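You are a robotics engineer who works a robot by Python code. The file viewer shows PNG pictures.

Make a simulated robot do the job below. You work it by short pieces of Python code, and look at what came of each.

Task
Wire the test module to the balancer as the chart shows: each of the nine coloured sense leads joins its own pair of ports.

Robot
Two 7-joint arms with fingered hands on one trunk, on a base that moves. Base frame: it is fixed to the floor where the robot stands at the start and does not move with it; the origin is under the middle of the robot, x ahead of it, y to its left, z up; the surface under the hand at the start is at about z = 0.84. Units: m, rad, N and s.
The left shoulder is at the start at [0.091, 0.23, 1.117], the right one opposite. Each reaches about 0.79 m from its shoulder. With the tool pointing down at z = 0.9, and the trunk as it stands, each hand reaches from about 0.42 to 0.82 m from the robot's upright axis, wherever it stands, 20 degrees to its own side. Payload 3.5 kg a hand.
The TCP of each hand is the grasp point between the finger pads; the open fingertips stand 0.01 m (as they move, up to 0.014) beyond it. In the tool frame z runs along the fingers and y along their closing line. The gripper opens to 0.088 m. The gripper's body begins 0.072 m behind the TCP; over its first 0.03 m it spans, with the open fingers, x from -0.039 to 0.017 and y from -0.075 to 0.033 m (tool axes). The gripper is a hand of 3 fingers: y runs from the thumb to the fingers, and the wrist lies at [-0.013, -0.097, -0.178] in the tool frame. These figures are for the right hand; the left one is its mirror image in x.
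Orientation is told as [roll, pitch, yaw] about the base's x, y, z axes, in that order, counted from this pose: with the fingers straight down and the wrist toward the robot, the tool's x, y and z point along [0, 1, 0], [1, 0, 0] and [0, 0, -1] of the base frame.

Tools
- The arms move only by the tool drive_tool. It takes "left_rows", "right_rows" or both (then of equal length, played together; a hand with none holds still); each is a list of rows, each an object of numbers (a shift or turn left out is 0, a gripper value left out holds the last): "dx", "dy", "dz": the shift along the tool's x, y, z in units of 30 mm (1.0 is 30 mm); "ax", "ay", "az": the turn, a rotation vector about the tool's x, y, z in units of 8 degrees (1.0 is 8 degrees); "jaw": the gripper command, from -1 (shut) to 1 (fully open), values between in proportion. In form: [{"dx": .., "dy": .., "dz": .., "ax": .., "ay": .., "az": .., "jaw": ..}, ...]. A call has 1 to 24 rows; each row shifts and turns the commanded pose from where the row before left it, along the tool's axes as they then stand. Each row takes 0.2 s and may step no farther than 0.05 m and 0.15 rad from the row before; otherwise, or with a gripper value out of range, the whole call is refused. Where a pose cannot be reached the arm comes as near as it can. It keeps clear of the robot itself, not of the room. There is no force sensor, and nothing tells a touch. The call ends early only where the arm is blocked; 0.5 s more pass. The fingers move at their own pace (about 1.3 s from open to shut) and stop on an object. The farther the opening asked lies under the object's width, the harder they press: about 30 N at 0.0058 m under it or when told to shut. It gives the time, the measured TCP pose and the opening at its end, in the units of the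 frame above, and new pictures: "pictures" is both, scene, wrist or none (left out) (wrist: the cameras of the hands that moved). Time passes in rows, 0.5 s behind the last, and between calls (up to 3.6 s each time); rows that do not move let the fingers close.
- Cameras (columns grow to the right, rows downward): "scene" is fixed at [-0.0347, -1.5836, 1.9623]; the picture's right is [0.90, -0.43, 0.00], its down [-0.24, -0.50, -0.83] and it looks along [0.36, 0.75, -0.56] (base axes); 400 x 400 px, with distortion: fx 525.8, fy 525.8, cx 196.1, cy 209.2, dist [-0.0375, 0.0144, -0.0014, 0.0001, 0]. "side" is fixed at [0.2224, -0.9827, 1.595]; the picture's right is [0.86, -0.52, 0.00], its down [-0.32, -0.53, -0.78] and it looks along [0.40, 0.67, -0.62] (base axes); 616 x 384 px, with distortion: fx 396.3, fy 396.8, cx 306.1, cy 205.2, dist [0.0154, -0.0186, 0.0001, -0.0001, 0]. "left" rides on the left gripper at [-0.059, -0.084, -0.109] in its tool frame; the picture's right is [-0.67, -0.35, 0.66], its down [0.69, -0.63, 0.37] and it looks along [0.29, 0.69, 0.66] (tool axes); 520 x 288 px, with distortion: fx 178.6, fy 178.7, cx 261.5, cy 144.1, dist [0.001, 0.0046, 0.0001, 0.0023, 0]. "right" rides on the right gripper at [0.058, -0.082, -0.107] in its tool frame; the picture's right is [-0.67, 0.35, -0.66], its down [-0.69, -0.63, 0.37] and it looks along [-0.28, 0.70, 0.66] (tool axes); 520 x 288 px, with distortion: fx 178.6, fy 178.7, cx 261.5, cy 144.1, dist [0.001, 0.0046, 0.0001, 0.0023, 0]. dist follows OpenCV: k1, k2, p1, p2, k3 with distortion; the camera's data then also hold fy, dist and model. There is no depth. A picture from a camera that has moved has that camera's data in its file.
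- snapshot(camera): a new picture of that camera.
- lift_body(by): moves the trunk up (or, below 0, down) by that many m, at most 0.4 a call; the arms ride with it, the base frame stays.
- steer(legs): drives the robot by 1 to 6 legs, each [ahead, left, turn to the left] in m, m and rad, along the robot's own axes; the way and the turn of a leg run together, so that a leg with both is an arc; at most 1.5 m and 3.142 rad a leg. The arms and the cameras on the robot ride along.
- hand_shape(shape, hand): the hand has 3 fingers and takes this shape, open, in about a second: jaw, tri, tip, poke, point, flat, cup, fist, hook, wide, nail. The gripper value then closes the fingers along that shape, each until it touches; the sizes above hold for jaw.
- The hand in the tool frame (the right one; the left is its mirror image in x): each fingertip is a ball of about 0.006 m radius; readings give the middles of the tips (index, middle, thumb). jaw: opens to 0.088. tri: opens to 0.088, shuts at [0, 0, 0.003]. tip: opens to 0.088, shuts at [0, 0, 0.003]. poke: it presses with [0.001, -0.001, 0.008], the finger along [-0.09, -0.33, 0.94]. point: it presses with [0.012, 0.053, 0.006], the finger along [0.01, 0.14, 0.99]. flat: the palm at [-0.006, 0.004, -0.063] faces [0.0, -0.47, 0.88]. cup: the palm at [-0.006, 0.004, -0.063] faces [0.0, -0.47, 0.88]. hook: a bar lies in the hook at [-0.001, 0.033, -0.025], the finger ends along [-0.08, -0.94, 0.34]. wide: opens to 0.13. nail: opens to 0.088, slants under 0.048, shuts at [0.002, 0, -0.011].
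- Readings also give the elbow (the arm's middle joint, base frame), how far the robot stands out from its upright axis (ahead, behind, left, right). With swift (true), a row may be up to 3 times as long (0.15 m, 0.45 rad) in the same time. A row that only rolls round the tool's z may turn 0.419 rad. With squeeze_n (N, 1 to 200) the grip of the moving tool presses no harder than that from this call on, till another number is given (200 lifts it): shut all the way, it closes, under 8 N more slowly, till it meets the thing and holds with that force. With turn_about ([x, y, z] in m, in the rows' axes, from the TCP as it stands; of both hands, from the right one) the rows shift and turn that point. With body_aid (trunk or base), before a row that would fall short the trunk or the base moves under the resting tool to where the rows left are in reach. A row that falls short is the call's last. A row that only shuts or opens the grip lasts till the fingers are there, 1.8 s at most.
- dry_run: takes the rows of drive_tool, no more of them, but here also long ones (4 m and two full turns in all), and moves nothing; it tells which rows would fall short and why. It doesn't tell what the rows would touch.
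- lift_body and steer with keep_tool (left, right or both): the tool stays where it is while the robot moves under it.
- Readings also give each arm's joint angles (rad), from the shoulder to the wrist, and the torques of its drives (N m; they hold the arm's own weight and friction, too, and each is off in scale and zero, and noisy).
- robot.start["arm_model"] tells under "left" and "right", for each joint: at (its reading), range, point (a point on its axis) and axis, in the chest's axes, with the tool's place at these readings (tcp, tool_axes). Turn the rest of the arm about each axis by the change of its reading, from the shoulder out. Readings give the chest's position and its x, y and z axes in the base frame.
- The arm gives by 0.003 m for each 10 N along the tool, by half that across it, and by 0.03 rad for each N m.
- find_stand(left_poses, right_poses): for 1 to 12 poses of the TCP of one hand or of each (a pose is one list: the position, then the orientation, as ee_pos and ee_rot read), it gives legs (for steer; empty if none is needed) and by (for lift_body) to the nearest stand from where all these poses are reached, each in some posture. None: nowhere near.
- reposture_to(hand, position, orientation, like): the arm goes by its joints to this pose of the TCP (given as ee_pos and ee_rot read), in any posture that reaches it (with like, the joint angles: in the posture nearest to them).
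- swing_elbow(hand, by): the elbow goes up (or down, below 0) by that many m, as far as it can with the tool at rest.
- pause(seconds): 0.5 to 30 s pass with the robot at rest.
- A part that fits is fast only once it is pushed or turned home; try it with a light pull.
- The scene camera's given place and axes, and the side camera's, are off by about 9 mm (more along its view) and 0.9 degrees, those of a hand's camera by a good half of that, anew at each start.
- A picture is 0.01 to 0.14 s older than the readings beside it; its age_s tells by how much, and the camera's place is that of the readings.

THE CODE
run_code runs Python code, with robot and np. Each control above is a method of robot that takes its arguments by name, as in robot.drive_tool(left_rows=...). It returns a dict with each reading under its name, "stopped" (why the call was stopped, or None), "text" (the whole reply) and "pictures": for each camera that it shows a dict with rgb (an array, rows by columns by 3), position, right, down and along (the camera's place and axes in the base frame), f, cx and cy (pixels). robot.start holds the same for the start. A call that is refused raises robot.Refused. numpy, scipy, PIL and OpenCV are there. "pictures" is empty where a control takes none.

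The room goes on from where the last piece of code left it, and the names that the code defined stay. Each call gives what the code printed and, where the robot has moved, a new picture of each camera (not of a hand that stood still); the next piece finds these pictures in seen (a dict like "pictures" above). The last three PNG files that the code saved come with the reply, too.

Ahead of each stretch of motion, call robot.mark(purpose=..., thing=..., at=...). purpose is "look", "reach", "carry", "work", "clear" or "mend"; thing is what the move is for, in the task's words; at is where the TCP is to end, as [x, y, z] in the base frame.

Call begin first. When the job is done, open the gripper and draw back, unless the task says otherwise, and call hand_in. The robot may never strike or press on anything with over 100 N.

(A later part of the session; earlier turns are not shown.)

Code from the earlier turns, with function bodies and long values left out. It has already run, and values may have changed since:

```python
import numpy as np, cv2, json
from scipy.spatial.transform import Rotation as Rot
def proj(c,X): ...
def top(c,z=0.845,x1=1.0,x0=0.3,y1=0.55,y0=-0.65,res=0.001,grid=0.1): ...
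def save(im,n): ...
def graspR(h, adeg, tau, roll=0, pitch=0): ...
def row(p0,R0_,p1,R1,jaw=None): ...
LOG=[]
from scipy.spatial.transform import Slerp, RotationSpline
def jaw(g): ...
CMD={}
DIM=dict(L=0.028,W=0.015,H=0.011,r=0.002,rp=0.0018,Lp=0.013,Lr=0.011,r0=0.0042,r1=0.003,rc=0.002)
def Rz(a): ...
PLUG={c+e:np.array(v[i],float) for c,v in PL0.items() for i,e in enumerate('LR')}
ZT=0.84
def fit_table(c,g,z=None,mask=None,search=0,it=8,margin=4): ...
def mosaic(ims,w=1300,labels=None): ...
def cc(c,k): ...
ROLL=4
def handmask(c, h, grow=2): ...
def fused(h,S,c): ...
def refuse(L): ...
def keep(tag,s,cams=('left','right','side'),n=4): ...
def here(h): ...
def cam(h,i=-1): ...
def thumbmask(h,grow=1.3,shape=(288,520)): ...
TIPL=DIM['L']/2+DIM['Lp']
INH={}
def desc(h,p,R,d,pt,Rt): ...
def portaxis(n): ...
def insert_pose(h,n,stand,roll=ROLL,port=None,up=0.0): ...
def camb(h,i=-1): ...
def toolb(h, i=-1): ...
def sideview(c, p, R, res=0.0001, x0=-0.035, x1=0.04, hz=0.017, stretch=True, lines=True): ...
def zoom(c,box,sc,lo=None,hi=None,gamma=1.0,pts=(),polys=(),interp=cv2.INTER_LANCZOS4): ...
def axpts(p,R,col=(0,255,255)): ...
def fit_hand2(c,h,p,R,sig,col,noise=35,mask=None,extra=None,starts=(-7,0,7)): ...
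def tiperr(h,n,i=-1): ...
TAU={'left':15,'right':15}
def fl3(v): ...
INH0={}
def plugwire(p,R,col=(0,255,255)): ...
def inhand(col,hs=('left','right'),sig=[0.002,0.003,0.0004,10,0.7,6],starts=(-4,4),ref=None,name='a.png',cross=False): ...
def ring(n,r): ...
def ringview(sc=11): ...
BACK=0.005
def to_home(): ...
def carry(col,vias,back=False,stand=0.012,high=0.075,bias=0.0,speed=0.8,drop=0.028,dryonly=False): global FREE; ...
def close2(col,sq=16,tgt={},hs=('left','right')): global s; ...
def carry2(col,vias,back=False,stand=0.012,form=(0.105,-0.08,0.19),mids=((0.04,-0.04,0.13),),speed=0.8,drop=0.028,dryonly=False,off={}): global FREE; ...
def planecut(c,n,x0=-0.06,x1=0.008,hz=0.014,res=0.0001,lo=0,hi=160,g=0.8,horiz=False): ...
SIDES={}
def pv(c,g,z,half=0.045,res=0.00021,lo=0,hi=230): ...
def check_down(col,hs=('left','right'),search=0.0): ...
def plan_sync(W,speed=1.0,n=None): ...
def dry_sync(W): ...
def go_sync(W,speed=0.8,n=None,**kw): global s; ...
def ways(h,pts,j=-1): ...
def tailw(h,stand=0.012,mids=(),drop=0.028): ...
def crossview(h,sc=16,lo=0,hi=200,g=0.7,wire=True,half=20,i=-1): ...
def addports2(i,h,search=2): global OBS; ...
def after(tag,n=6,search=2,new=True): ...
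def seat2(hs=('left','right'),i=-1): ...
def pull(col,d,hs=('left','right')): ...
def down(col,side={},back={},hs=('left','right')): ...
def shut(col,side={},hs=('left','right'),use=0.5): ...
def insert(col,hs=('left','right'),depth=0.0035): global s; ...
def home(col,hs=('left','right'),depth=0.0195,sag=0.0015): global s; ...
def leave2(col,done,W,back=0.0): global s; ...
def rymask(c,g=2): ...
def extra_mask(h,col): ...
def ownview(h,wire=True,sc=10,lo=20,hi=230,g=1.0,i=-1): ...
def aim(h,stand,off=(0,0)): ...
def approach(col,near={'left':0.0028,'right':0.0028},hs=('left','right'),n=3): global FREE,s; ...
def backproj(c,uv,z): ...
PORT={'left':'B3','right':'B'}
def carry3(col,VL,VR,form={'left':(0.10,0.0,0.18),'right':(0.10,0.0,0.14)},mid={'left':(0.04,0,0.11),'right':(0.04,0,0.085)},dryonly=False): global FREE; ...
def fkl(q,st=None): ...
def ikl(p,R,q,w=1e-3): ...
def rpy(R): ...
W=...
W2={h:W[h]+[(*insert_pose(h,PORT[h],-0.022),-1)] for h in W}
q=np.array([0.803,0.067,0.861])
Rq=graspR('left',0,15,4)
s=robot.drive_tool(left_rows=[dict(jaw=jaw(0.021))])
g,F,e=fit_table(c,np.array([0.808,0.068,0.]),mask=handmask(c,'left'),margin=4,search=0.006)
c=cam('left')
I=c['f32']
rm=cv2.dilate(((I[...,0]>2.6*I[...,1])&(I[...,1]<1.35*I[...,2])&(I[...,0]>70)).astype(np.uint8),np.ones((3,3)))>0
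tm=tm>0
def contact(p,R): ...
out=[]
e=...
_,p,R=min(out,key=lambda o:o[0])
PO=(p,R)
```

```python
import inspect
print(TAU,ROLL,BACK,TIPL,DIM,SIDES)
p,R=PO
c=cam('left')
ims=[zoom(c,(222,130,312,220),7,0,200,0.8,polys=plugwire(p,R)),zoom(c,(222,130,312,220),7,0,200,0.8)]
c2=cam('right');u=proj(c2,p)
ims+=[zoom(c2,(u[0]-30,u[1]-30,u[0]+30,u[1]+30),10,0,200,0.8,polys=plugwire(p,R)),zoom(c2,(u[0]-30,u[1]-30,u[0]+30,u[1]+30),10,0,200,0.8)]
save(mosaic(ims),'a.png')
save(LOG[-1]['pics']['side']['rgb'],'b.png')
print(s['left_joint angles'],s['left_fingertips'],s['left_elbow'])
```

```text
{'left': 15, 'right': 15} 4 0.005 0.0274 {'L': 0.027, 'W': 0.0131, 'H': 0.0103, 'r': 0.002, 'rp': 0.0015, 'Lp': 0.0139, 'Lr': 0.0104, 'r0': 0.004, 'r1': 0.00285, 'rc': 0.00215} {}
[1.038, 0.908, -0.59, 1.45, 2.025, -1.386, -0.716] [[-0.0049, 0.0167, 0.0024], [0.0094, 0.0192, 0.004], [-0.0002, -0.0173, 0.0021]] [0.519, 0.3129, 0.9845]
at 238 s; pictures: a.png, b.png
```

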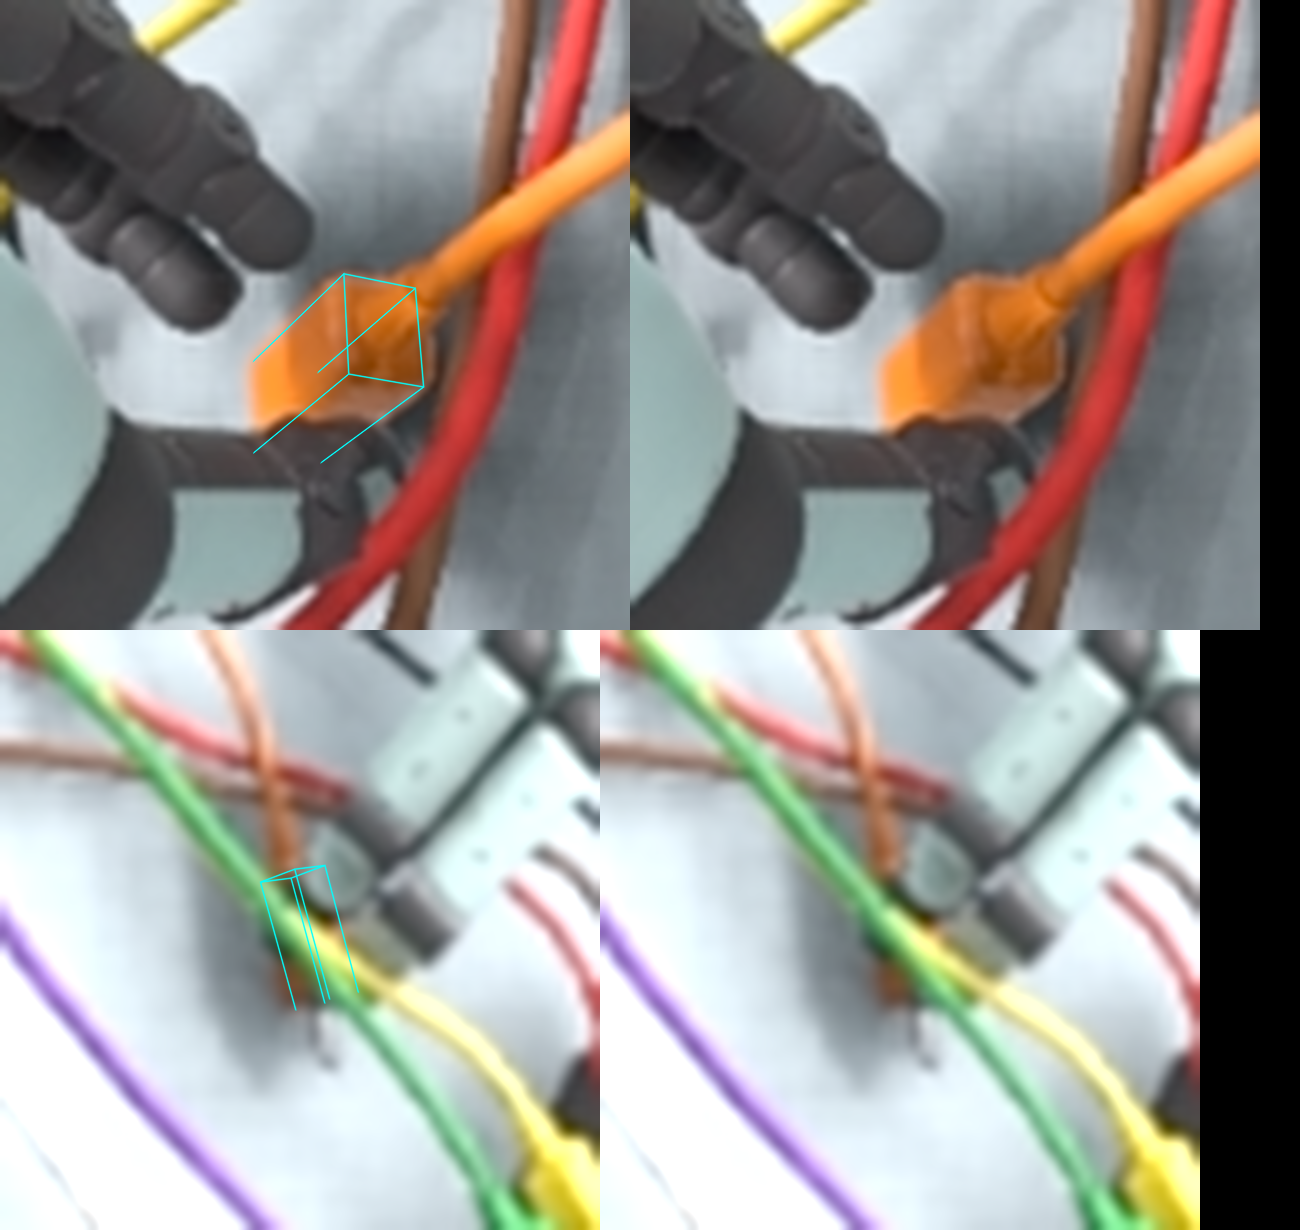

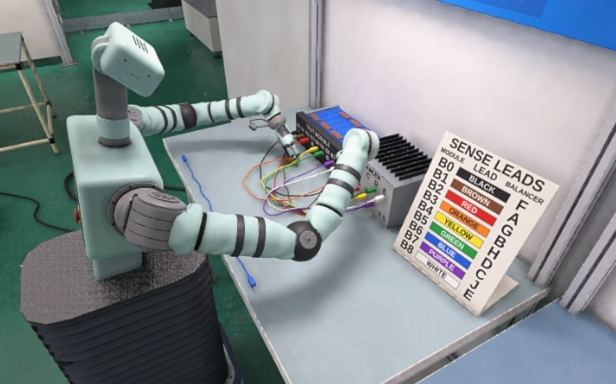

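```python
p0,R0=PO;c2=camb('right');c1=camb('left')
u=proj(cam('right'),p0)
def px(a,b): return np.array([u[0]-30+a/10,u[1]-30+(b-630)/10])
print(proj(c2,p0),u)
ims=[]
uu=proj(c2,p0)
for w in (True,False):
    ims.append(zoom(c2,(uu[0]-22,uu[1]-22,uu[0]+22,uu[1]+22),14,20,255,1.0,polys=(plugwire(p0,R0)+[([p0+R0[:,0]*0.0135,p0+R0[:,0]*TIPL],(255,0,0)),([p0-R0[:,0]*0.0135,p0-R0[:,0]*0.024],(255,0,0))]) if w else []))
ims.append(sideview(c2,p0,R0))
save(mosaic(ims),'a.png')
```

```text
[248.528   62.3336] [248.528   62.3336]
at 238 s; pictures: a.png
```

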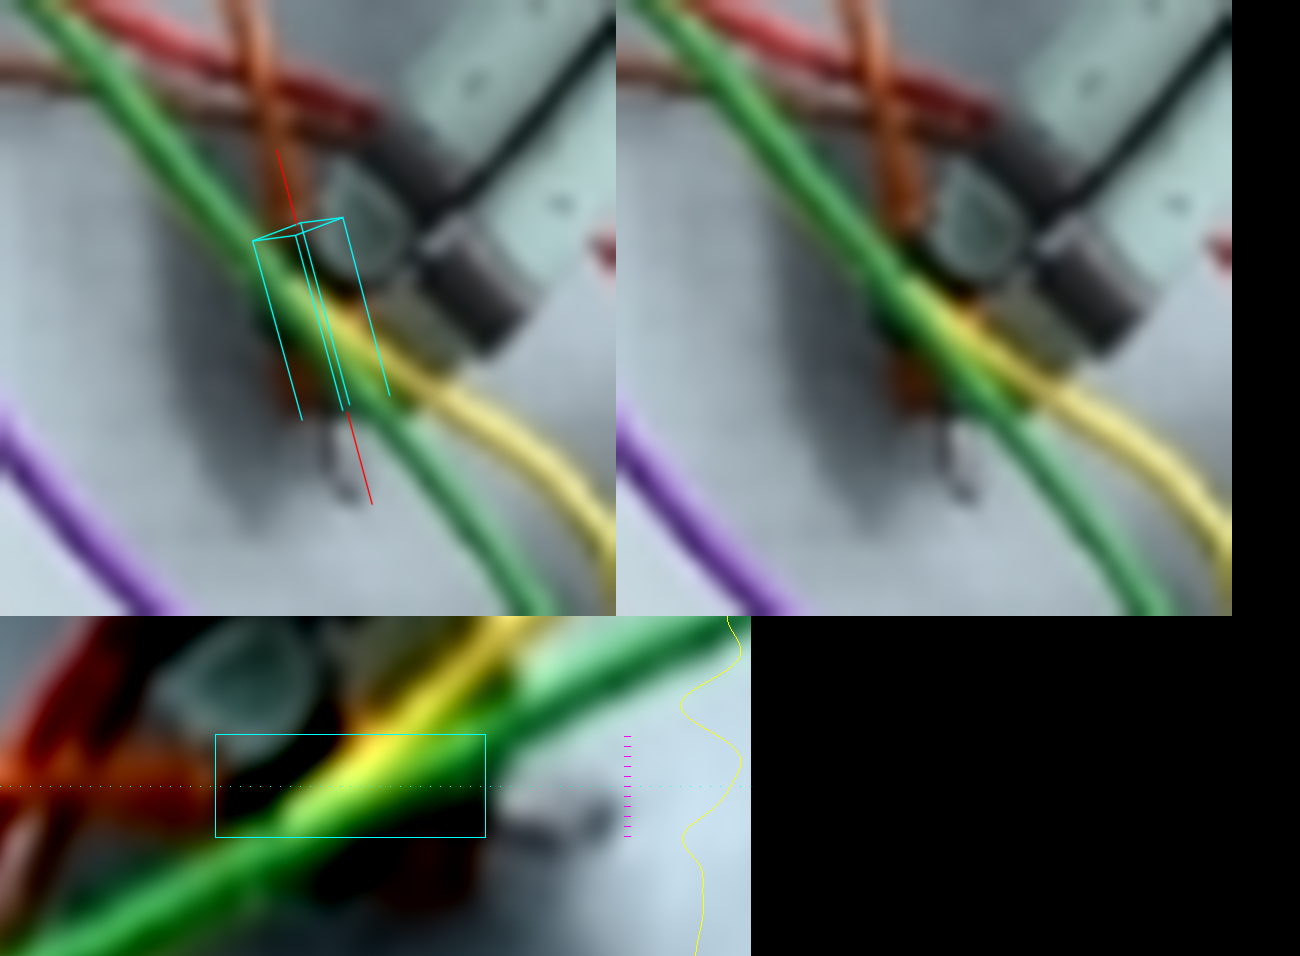

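```python
PLUG['orangeL']=np.array([0.8052,0.068,-21.])
Rg=graspR('left',-21,6,3);a=Rz(-21)[:,0]
pg=np.r_[PLUG['orangeL'][:2],ZT+0.0106]-a*0.005
p0,R0_,j=here('left');print(p0,pg,j)
tips=np.array(s['left_fingertips']);print(((pg+tips@Rg.T)[:,2]-0.006-ZT)*1000)
Rm=Slerp([0,1],Rot.from_matrix(np.array([R0_,Rg])))([0.75]).as_matrix()[0]
W={'left':[(p0,R0_,j),((p0+pg)/2+[0,0,0.001],Rm,j),(pg,Rg,j)]}
if dry_sync(W):
    robot.mark(purpose='mend',thing='orange sense lead (regrip its module plug)',at=fl3(pg))
    go_sync(W,n=5);keep('down_orange2',s,n=6)
    pt,Rt=LOG[-1]['tool']['left']
    p,R,d=fit_hand2(cam('left'),'left',PO[0],PO[1],[0.002,0.002,0.001,6,3,6],'orange',starts=(-4,4),mask=thumbmask('left'));desc('left',p,R,d,pt,Rt)
    print(p,Rot.from_matrix(R).as_euler('xyz',degrees=True),'TCP in plug',(R.T@(pt-p)*1000).round(1),'tips above bench',(((pt+np.array(s['left_fingertips'])@Rt.T)[:,2]-0.006-ZT)*1000).round(1),s['left_fingertips'],s['left_joint angles'])
    PO2=(p,R);c2=cam('right');uu=proj(c2,p)
    save(mosaic([zoom(cam('left'),(232,140,302,210),9,0,200,0.8,polys=plugwire(p,R)),zoom(cam('left'),(232,140,302,210),9,0,200,0.8),zoom(c2,(uu[0]-22,uu[1]-22,uu[0]+22,uu[1]+22),14,20,255,1.0,polys=plugwire(p,R)+[([p+R[:,0]*0.0135,p+R[:,0]*TIPL],(255,0,0)),([p-R[:,0]*0.0135,p-R[:,0]*0.024],(255,0,0))])]),'a.png')
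```

```text
[0.8033 0.0682 0.8595] [0.8005 0.0698 0.8531] -0.5227272727272727
[2.5789 2.6134 1.5881]
every row is in reach
rows 5 stopped None
101 down_orange2 left fused [0.8001 0.0681 0.8545] err mm [-0.4 -1.7  1.4] mrad [-47. 179. -20.]
101 down_orange2 right fused [ 0.8304 -0.2191  0.9391] err mm [ 0.8  0.  -0.7] mrad [  79. -167.   21.]
left x [ 0.52  0.72  0.41 -5.85  0.46  2.81 -0.02] tipsd [0.64 1.42 1.3 ] rms 3.6 in tool [ 5.7 -3.4  3.5] [ 0.99  -0.094  0.105] tip [32.8 -5.9  6.4]
[0.8062 0.0687 0.8503] [  0.8463   9.4464 -17.289 ] TCP in plug [-6.3 -2.3  3.3] tips above bench [5.3 5.  0.6] [[-0.0045, 0.0161, 0.0035], [0.0092, 0.0164, 0.0032], [0.0002, -0.0168, 0.0027]] [1.234, 0.777, -0.686, 1.052, 2.402, -1.862, -0.92]
at 240 s; pictures: scene, left, side, a.png
```

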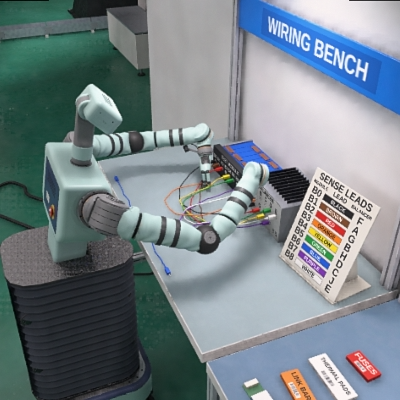

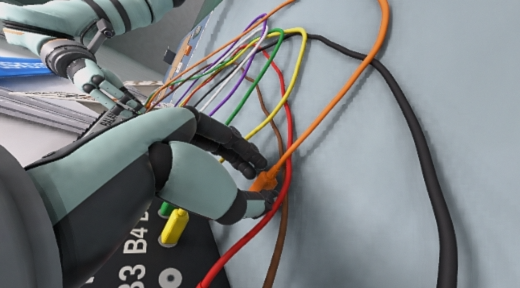

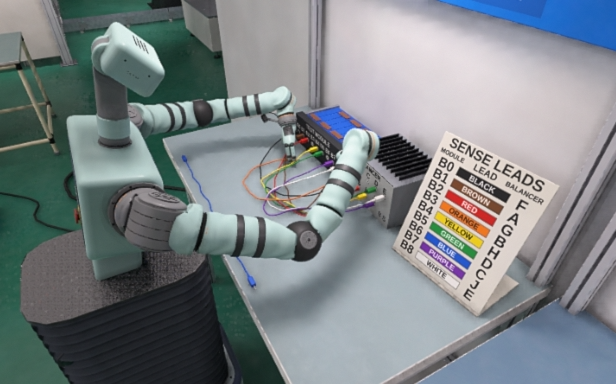

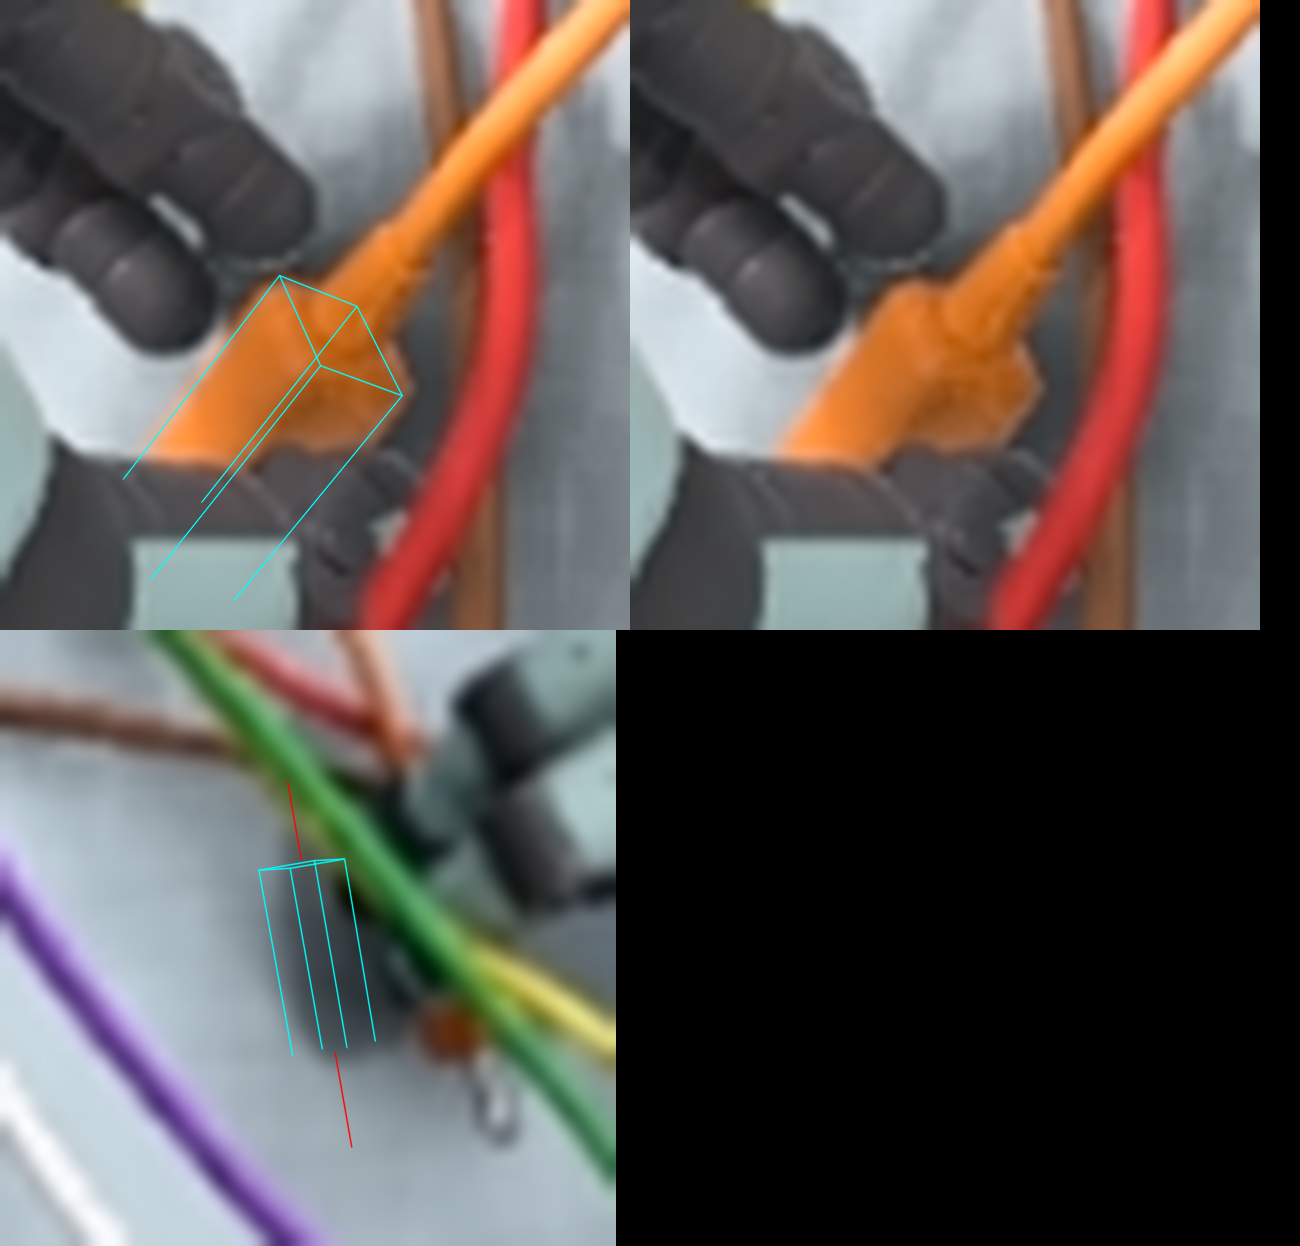

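```python
print(s['text'])
for i in (-3,-2,-1):
    L=LOG[i];S=L['s'];print(L['tag'],S['time'],S['chest position'],np.array(S['chest axes']).round(3).tolist())
    for h in('left','right'):
        print(' ',h,S[h+'_ee_pos'],S[h+'_ee_rot'],S[h+'_joint angles'],'\n    fused',L['tool'][h][0],L['tool'][h][1].round(3).tolist())
```

```text
time: 239.9
left_ee_pos: [0.7996, 0.0684, 0.8546]
left_ee_rot: [0.107, -0.054, -1.937]
left_finger_gap: 0.0205
left_shape: jaw
left_fingertips: [[-0.0045, 0.0161, 0.0035], [0.0092, 0.0164, 0.0032], [0.0002, -0.0168, 0.0027]]
left_joint angles: [1.234, 0.777, -0.686, 1.052, 2.402, -1.862, -0.92]
left_joint torques: [14.29, 6.4, 6.07, 1.67, 0.28, 0.15, 0.24]
left_elbow: [0.5569, 0.2674, 1.0086]
right_ee_pos: [0.8307, -0.2202, 0.9387]
right_ee_rot: [-0.266, -0.067, 1.441]
right_finger_gap: 0.0073
right_shape: jaw
right_fingertips: [[0.0061, 0.0096, 0.003], [-0.0094, 0.0086, 0.0034], [0.0004, -0.0116, 0.0025]]
right_joint angles: [1.246, 0.571, -0.382, 1.286, 1.817, -1.696, -0.417]
right_joint torques: [20.69, 3.17, 5.99, 3.23, 0.29, 0.3, -0.01]
right_elbow: [0.538, -0.4307, 0.9938]
left joints allow a turn about the tool's z of: [3.142, -2.967]
trunk travel left (down, up): [-0.174, 0.281]
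robot x, y, heading: [0.189, -0.0902, -0.048]
stands out: [0.688, 0.261, 0.448, 0.4]
chest position: [0.2292, -0.0925, 1.0923]
chest axes: [[0.9763, -0.0465, -0.2115], [0.0475, 0.9989, -0.0003], [0.2113, -0.0098, 0.9774]]
pre_orange 235.5 [0.2281, -0.0934, 1.0936] [[0.976, -0.047, -0.212], [0.048, 0.999, -0.0], [0.211, -0.01, 0.977]]
  left [0.844, 0.0697, 0.8946] [0.258, -0.071, -1.618] [1.208, 0.836, -0.602, 1.185, 2.14, -1.531, -0.801] 
    fused [0.8445 0.0685 0.8942] [[0.967, -0.048, 0.252], [-0.028, -0.996, -0.081], [0.255, 0.072, -0.964]]
  right [0.8304, -0.2192, 0.9395] [-0.266, -0.069, 1.44] [1.246, 0.571, -0.382, 1.286, 1.817, -1.696, -0.417] 
    fused [ 0.83   -0.219   0.9397] [[-0.954, 0.131, 0.269], [0.144, 0.989, 0.031], [-0.263, 0.068, -0.963]]
setdown_orange 238.3 [0.229, -0.0923, 1.0923] [[0.976, -0.047, -0.211], [0.048, 0.999, -0.0], [0.211, -0.01, 0.977]]
  left [0.8028, 0.0694, 0.8604] [0.262, -0.067, -1.578] [1.038, 0.908, -0.59, 1.45, 2.025, -1.386, -0.716] 
    fused [0.8033 0.0682 0.8595] [[0.966, -0.007, 0.259], [0.011, -0.998, -0.068], [0.259, 0.068, -0.964]]
  right [0.8308, -0.2202, 0.9386] [-0.266, -0.067, 1.441] [1.246, 0.571, -0.382, 1.285, 1.817, -1.696, -0.417] 
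    fused [ 0.8304 -0.2192  0.939 ] [[-0.954, 0.13, 0.269], [0.144, 0.989, 0.03], [-0.262, 0.067, -0.963]]
down_orange2 239.9 [0.2292, -0.0925, 1.0923] [[0.976, -0.046, -0.212], [0.048, 0.999, -0.0], [0.211, -0.01, 0.977]]
  left [0.7996, 0.0684, 0.8546] [0.107, -0.054, -1.937] [1.234, 0.777, -0.686, 1.052, 2.402, -1.862, -0.92] 
    fused [0.8001 0.0681 0.8545] [[0.928, -0.358, -0.101], [-0.369, -0.92, -0.132], [-0.046, 0.16, -0.986]]
  right [0.8307, -0.2202, 0.9387] [-0.266, -0.067, 1.441] [1.246, 0.571, -0.382, 1.286, 1.817, -1.696, -0.417] 
    fused [ 0.8304 -0.2191  0.9391] [[-0.901, 0.093, 0.424], [0.155, 0.982, 0.112], [-0.406, 0.167, -0.899]]
at 240 s; pictures: none, as the robot has not moved
```

```python
import types,dis
def gl(f):
    out=set()
    def rec(co):
        for ins in dis.get_instructions(co):
            if ins.opname in('LOAD_GLOBAL','LOAD_NAME'): out.add(ins.argval)
        for k in co.co_consts:
            if isinstance(k,types.CodeType): rec(k)
    rec(f.__code__);return out
use={}
for n_,f_ in list(globals().items()):
    fs=[f_] if isinstance(f_,types.FunctionType) else ([v for v in vars(f_).values() if isinstance(v,types.FunctionType)] if isinstance(f_,type) and f_.__module__==gl.__module__ else [])
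    for ff in fs:
        if ff.__globals__ is globals():
            for g_ in gl(ff): use.setdefault(g_,[]).append(n_)
for k_ in ['R0','px','u','uu','c','c1','c2','a','tips','pg','Rg','Rm','w','f','n','L','S','i','h','p0','p','R','j','d','W','ims','pt','Rt']:
    if k_ in use: print(k_,use[k_])
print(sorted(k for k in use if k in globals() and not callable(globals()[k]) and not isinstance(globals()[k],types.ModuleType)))
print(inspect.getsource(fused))
```

```text
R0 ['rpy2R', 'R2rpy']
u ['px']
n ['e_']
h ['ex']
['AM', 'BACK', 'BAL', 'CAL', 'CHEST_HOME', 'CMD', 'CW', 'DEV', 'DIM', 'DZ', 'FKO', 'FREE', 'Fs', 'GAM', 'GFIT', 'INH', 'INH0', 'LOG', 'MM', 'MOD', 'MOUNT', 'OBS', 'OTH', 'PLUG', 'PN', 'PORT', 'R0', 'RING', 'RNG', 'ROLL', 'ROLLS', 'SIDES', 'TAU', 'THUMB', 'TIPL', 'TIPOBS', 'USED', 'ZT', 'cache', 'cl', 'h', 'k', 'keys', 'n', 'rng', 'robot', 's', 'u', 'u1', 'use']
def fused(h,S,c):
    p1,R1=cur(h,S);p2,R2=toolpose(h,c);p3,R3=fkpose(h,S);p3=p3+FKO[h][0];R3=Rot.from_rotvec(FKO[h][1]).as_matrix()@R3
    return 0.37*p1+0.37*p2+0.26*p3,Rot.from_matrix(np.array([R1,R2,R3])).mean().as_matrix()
at 240 s; pictures: none, as the robot has not moved
```

```python
R0=np.array([[0,1,0],[1,0,0],[0,0,-1.]])
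for i_ in(-2,-1):
    for h in('left','right'):
        pf_,Rf_=fused(h,LOG[i_]['s'],LOG[i_]['raw'][h]);print(i_,h,pf_,(Rot.from_matrix(Rf_@LOG[i_]['tool'][h][1].T).as_rotvec()*1000).round(1))
refuse(LOG[-1])
for h in('left','right'):
    p,R=LOG[-1]['tool'][h];print(h,np.round((p-CMD[h][0])*1000,1),'mrad',np.round(Rot.from_matrix(R@CMD[h][1].T).as_rotvec()*1000,0))
pt,Rt=LOG[-1]['tool']['left']
p,R,d=fit_hand2(cam('left'),'left',PO[0],PO[1],[0.002,0.002,0.001,6,3,6],'orange',starts=(-4,4),mask=thumbmask('left'));desc('left',p,R,d,pt,Rt)
print(p,Rot.from_matrix(R).as_euler('xyz',degrees=True),'TCP in plug',(R.T@(pt-p)*1000).round(1),'tips above bench',(((pt+np.array(s['left_fingertips'])@Rt.T)[:,2]-0.006-ZT)*1000).round(1))
PO2=(p,R);c2=cam('right');uu=proj(c2,p)
save(mosaic([zoom(cam('left'),(232,140,302,210),9,0,200,0.8,polys=plugwire(p,R)),zoom(cam('left'),(232,140,302,210),9,0,200,0.8),zoom(c2,(uu[0]-22,uu[1]-22,uu[0]+22,uu[1]+22),14,20,255,1.0,polys=plugwire(p,R)+[([p+R[:,0]*0.0135,p+R[:,0]*TIPL],(255,0,0)),([p-R[:,0]*0.0135,p-R[:,0]*0.024],(255,0,0))])]),'a.png')
```

```text
-2 left [0.8033 0.0682 0.8595] [0. 0. 0.]
-2 right [ 0.8304 -0.2192  0.939 ] [0. 0. 0.]
-1 left [0.8001 0.0681 0.8545] [  44.  -180.5   20. ]
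-1 right [ 0.8304 -0.2191  0.9391] [-81.6 167.3 -17.3]
left [-0.4 -1.7  1.4] mrad [-3. -1. -1.]
right [ 0.8  0.  -0.7] mrad [-2.  1.  4.]
left x [ 0.53  0.58  0.45 -5.62 -0.83 -1.66 -0.01] tipsd [0.76 1.62 1.43] rms 3.6 in tool [ 5.  -2.8  4.6] [0.968 0.006 0.252] tip [31.6 -2.6 11.5]
[0.8062 0.0685 0.8503] [  0.3475   8.4257 -21.88  ] TCP in plug [-6.  -2.6  3.4] tips above bench [2.9 4.7 2.4]
at 240 s; pictures: a.png
```

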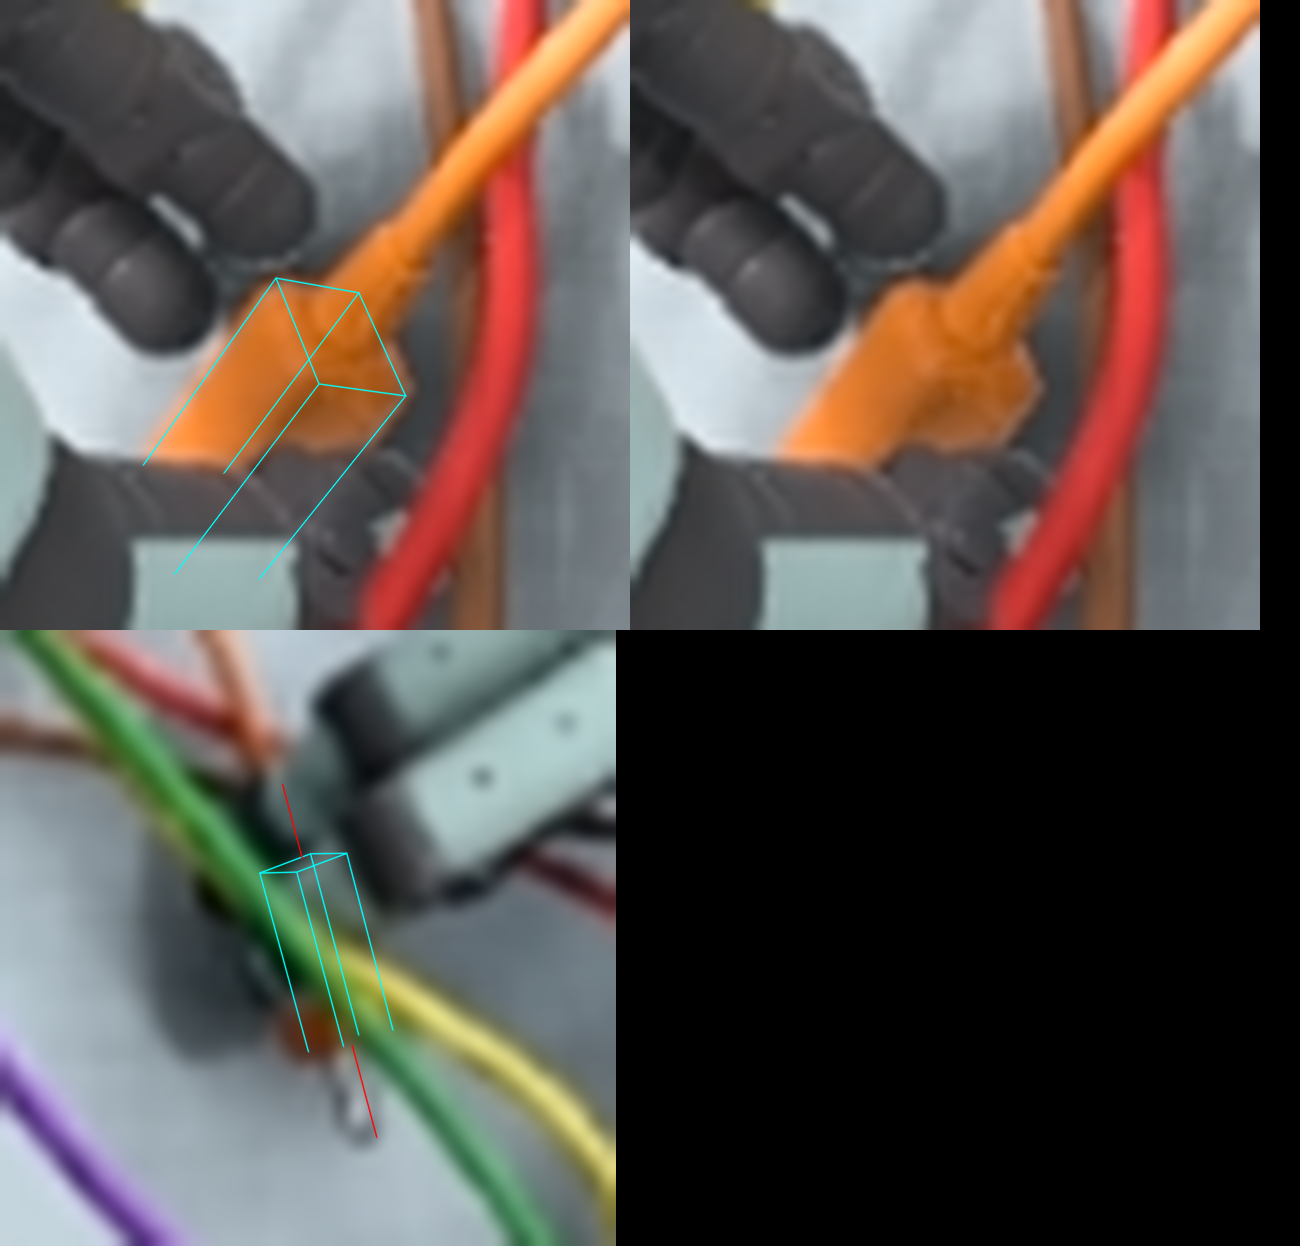

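```python
pt,Rt=LOG[-1]['tool']['left'];Rg=CMD['left'][1];a=Rz(-21)[:,0]
q=pt+a*0.0014+Rz(-21)[:,1]*0.0006+[0,0,-0.0016]
j=CMD['left'][2]
s=robot.drive_tool(left_rows=[row(pt,Rt,q,Rg,j-0.05),dict(jaw=-1)],squeeze_n=16);CMD['left']=(q,Rg,-1)
L=keep('shut_orange2',s,n=8)
pt,Rt=toolb('left');print(s['left_finger_gap'],s['left_fingertips'],'TCP above bench',(pt[2]-ZT)*1000)
tp=np.array(s['left_fingertips']);mid=((tp[0,1]+tp[1,1])/2+tp[2,1])/2-0.0004
pp=PO2[0]+[0,0,-0.0007];pp=pp+Rt[:,1]*(mid-Rt[:,1]@(pp-pt))
p,R,d=fit_hand2(camb('left'),'left',pp,PO2[1],[0.0015,0.001,0.001,10,3,3],'orange',starts=(0,),mask=thumbmask('left'));desc('left',p,R,d,pt,Rt)
INH['left']=(Rt.T@(p-pt),Rt.T@R);INH0['left']=INH['left'];print(p,Rot.from_matrix(R).as_euler('xyz',degrees=True))
c2=cam('right');uu=proj(c2,p)
save(mosaic([zoom(camb('left'),(232,140,302,210),9,0,200,0.8,polys=plugwire(p,R)),zoom(cam('left'),(232,140,302,210),9,0,200,0.8),zoom(c2,(uu[0]-22,uu[1]-22,uu[0]+22,uu[1]+22),14,20,255,1.0,polys=plugwire(p,R)+[([p+R[:,0]*0.0135,p+R[:,0]*TIPL],(255,0,0)),([p-R[:,0]*0.0135,p-R[:,0]*0.024],(255,0,0))])]),'a.png')
```

```text
102 shut_orange2 left fused [0.7995 0.0682 0.8523] err mm [-2.1 -0.  -0.6] mrad [ 0. -2.  1.]
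102 shut_orange2 right fused [ 0.8304 -0.2192  0.9391] err mm [ 0.8  0.  -0.8] mrad [-2.  1.  4.]
0.0063 [[-0.0056, 0.008, 0.004], [0.0091, 0.009, 0.0031], [0.0001, -0.0125, 0.0031]] TCP above bench 9.826698995204941
left x [-0.47  0.3  -0.12 -2.67 -1.44 -1.01 -0.01] tipsd [0.64 0.93 1.13] rms 4.3 in tool [ 5.3 -2.7  3.2] [0.973 0.027 0.227] tip [32.  -2.   9.4]
[0.8057 0.0686 0.8496] [ -2.4533   6.9686 -22.872 ]
at 241 s; pictures: scene, left, side, a.png
```

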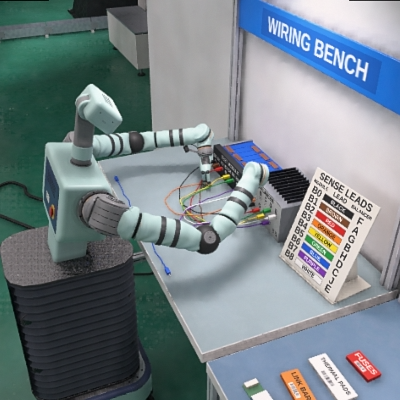

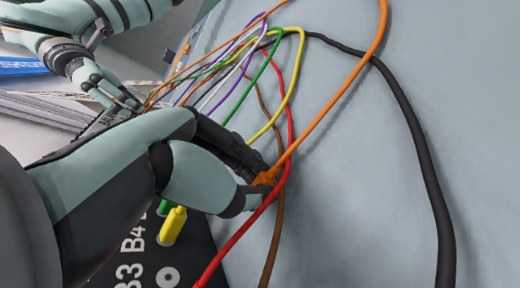

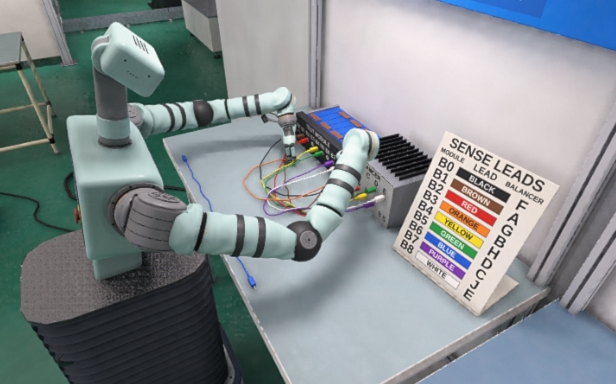

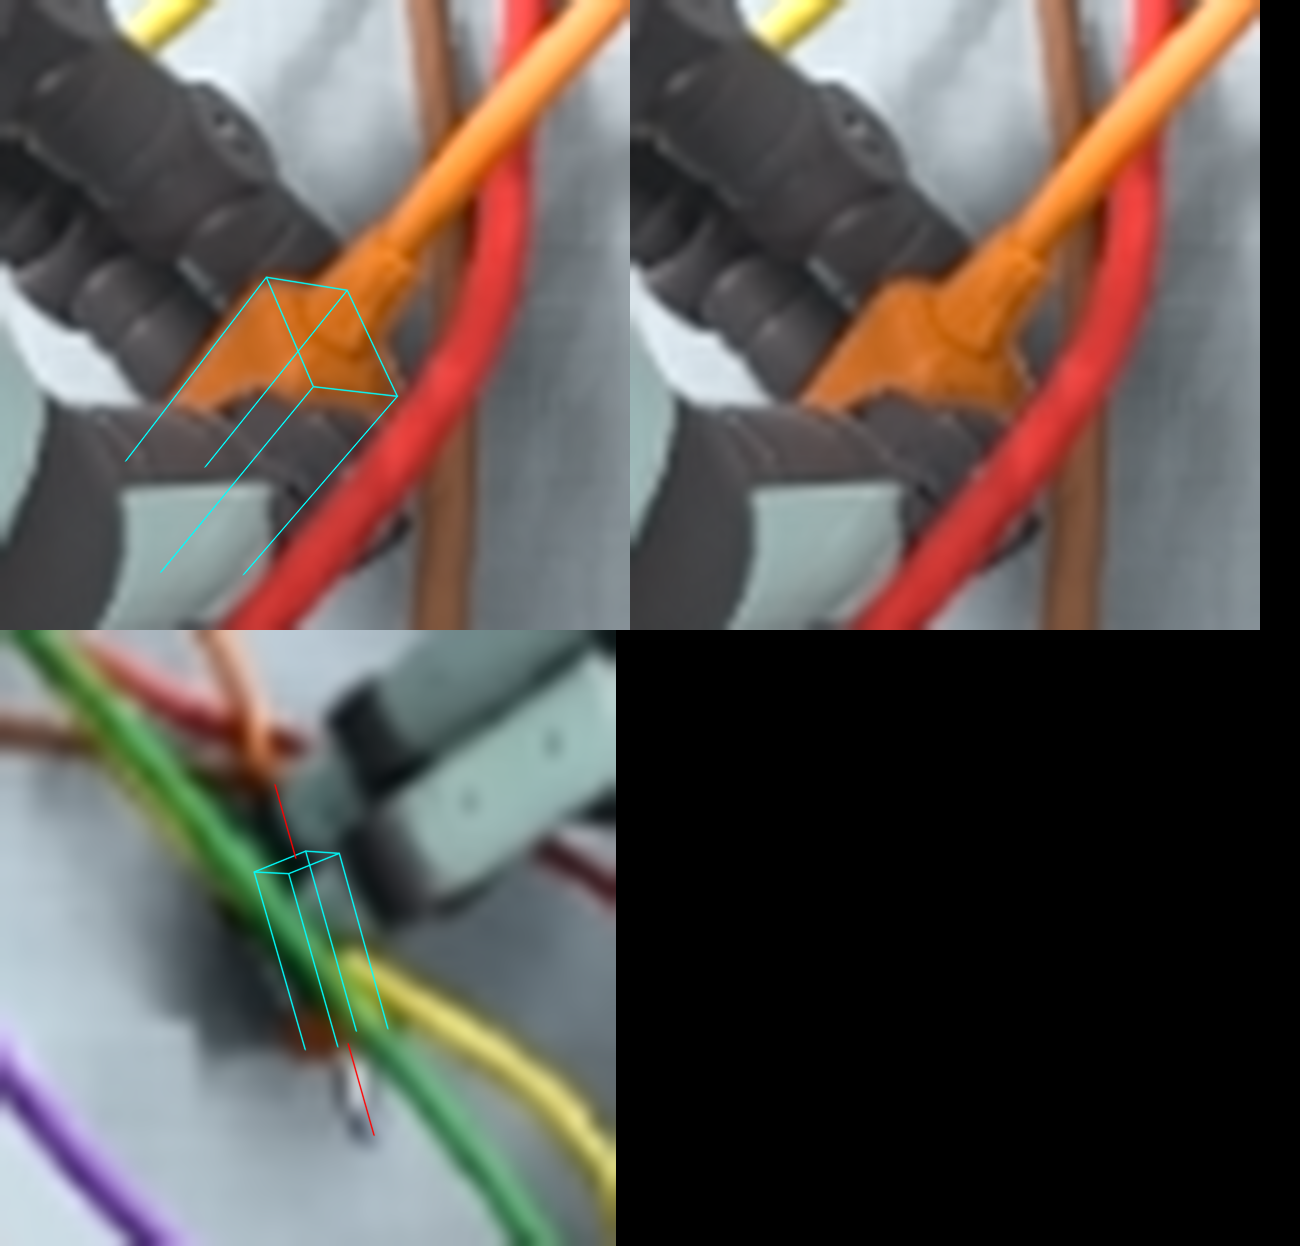

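```python
pt,Rt,_=here('left');pf,Rf=insert_pose('left','B3',0.012);ax=portaxis('B3')
Rm=Slerp([0,1],Rot.from_matrix(np.array([Rt,Rf])))([0.25,0.9]).as_matrix()
W={'left':[(pt,Rt,-1),(pt+[0.001,0,0.018],Rm[0],-1),(pf-ax*0.018+[0,0,-0.001],Rm[1],-1),(pf,Rf,-1)]}
print([w[0] for w in W['left']])
if dry_sync(W):
    robot.mark(purpose='carry',thing='orange sense lead to B3',at=fl3(pf))
    go_sync(W,speed=0.6);after('pre_orange2',n=10,search=3);FREE=s
    inhand('orange',cross=True,sig=[0.002,0.003,0.001,10,3,6]);print(s['left_joint angles'])
    for h in PORT: tiperr(h,PORT[h])
```

```text
[array([0.7995, 0.0682, 0.8523]), array([0.8005, 0.0682, 0.8703]), array([0.8253, 0.0683, 0.8892]), array([0.8433, 0.0673, 0.8902])]
every row is in reach
rows 7 stopped None
103 pre_orange2 left fused [0.8463 0.0688 0.8894] err mm [ 3.   1.5 -0.8] mrad [ 2. 10. -1.]
103 pre_orange2 right fused [ 0.8306 -0.2192  0.9389] err mm [ 1.  -0.  -0.9] mrad [-2.  1.  4.]
ports left B3(0.5,0.0)
ports right B6(-0.3,-0.1) B(-0.6,-0.0) C(-0.8,0.1)
left B3 tip along/left/up mm [-8.95  1.5  -0.77] axis yaw/pitch deg [-0.1 -0.5]
right B tip along/left/up mm [-9.86 -0.85 -0.31] axis yaw/pitch deg [-1.4  0.3]
left gap 0.0048 [[-0.0056, 0.008, 0.004], [0.0091, 0.009, 0.0031], [0.0001, -0.0125, 0.0031]]
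left x [-0.66  0.27  0.21 -6.01 -0.62  0.51 -0.04] tipsd [0.75 1.33 1.43] rms 3.4 in tool [ 4.7 -3.   2.8] [0.976 0.018 0.217] tip [31.5 -2.5  8.8]
right gap 0.0073 [[0.0061, 0.0096, 0.003], [-0.0094, 0.0086, 0.0034], [0.0004, -0.0116, 0.0025]]
right x [ 0.1  -0.81 -0.14  4.67 -0.14 -1.66  0.19] tipsd [0.84 1.41 1.45] rms 4.2 in tool [-3.3 -2.4  6.5] [-0.965  0.002  0.264] tip [-29.7  -2.4  13.8]
[1.227, 0.824, -0.62, 1.143, 2.152, -1.55, -0.775]
left B3 tip along/left/up mm [-9.61  2.05 -0.3 ] axis yaw/pitch deg [0.5 0. ]
right B tip along/left/up mm [-10.44  -1.14  -0.64] axis yaw/pitch deg [-1.5 -0. ]
at 243 s; pictures: scene, left, side, a.png
```

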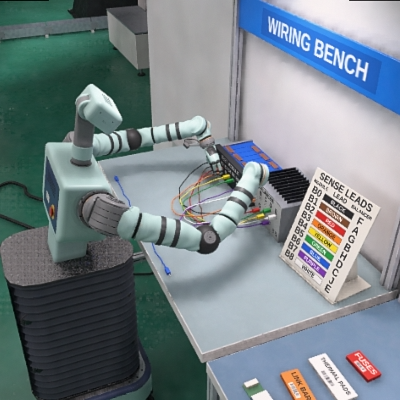

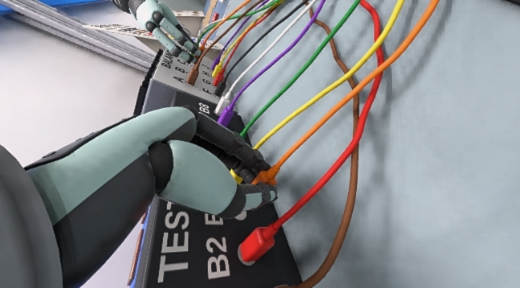

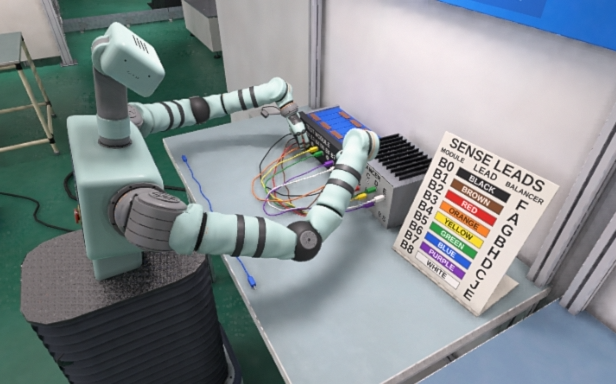

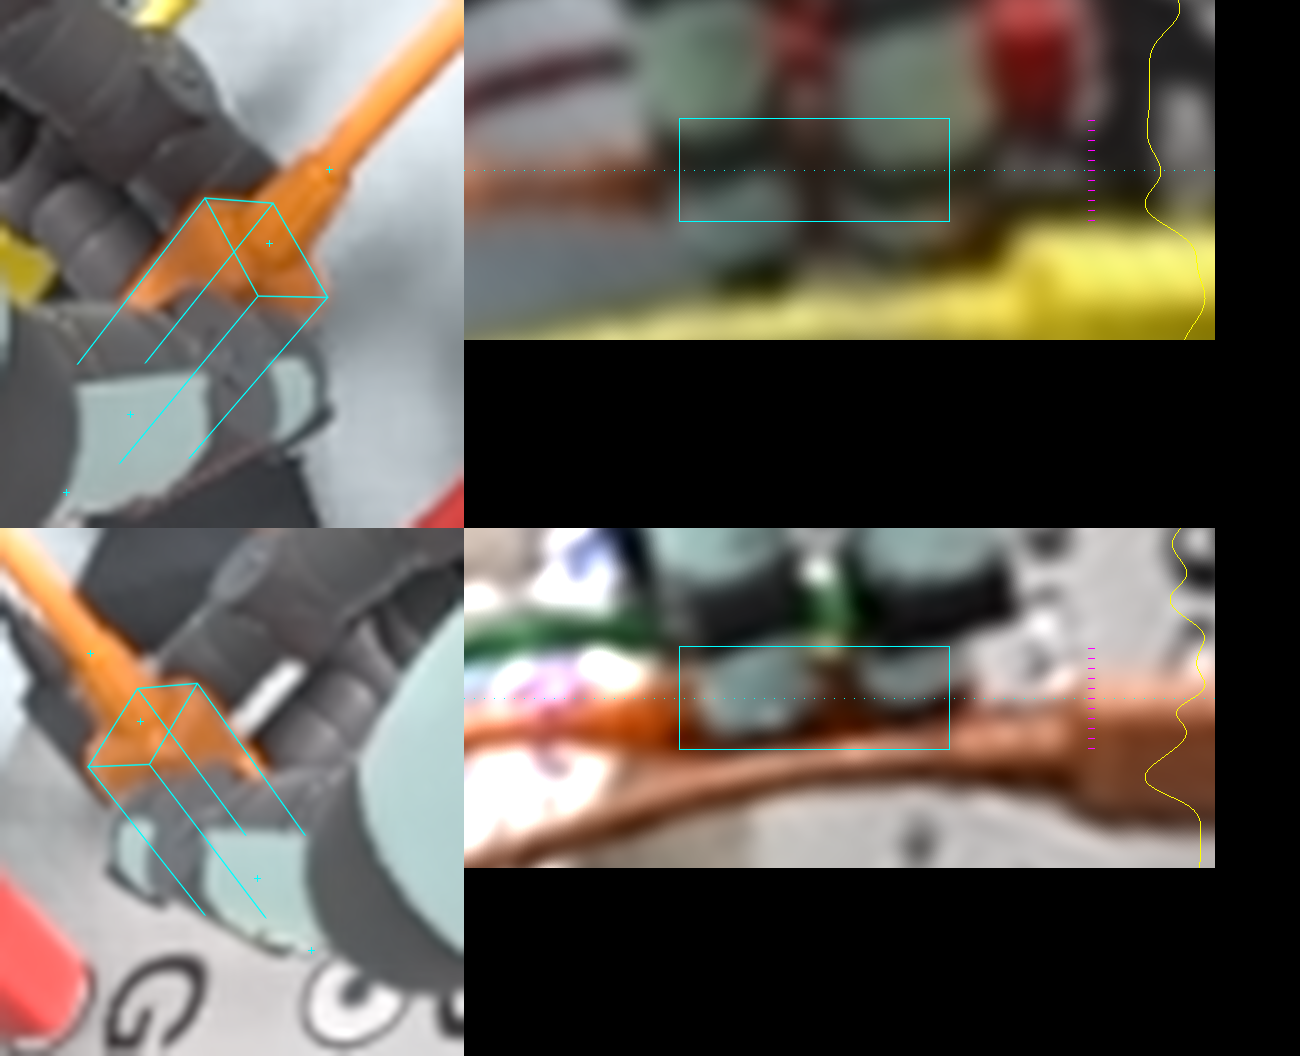

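```python
ims=[]
for h in('left','right'):
    ims+=[crossview(h,sc=16,lo=0,hi=200 if h=='left' else 255,g=0.7 if h=='left' else 1.2,wire=w_) for w_ in(True,False)]
save(mosaic(ims),'a.png')
save(mosaic([ownview(h,w_) for h in('left','right') for w_ in(True,False)]),'b.png')
```

```text
at 243 s; pictures: a.png, b.png
```

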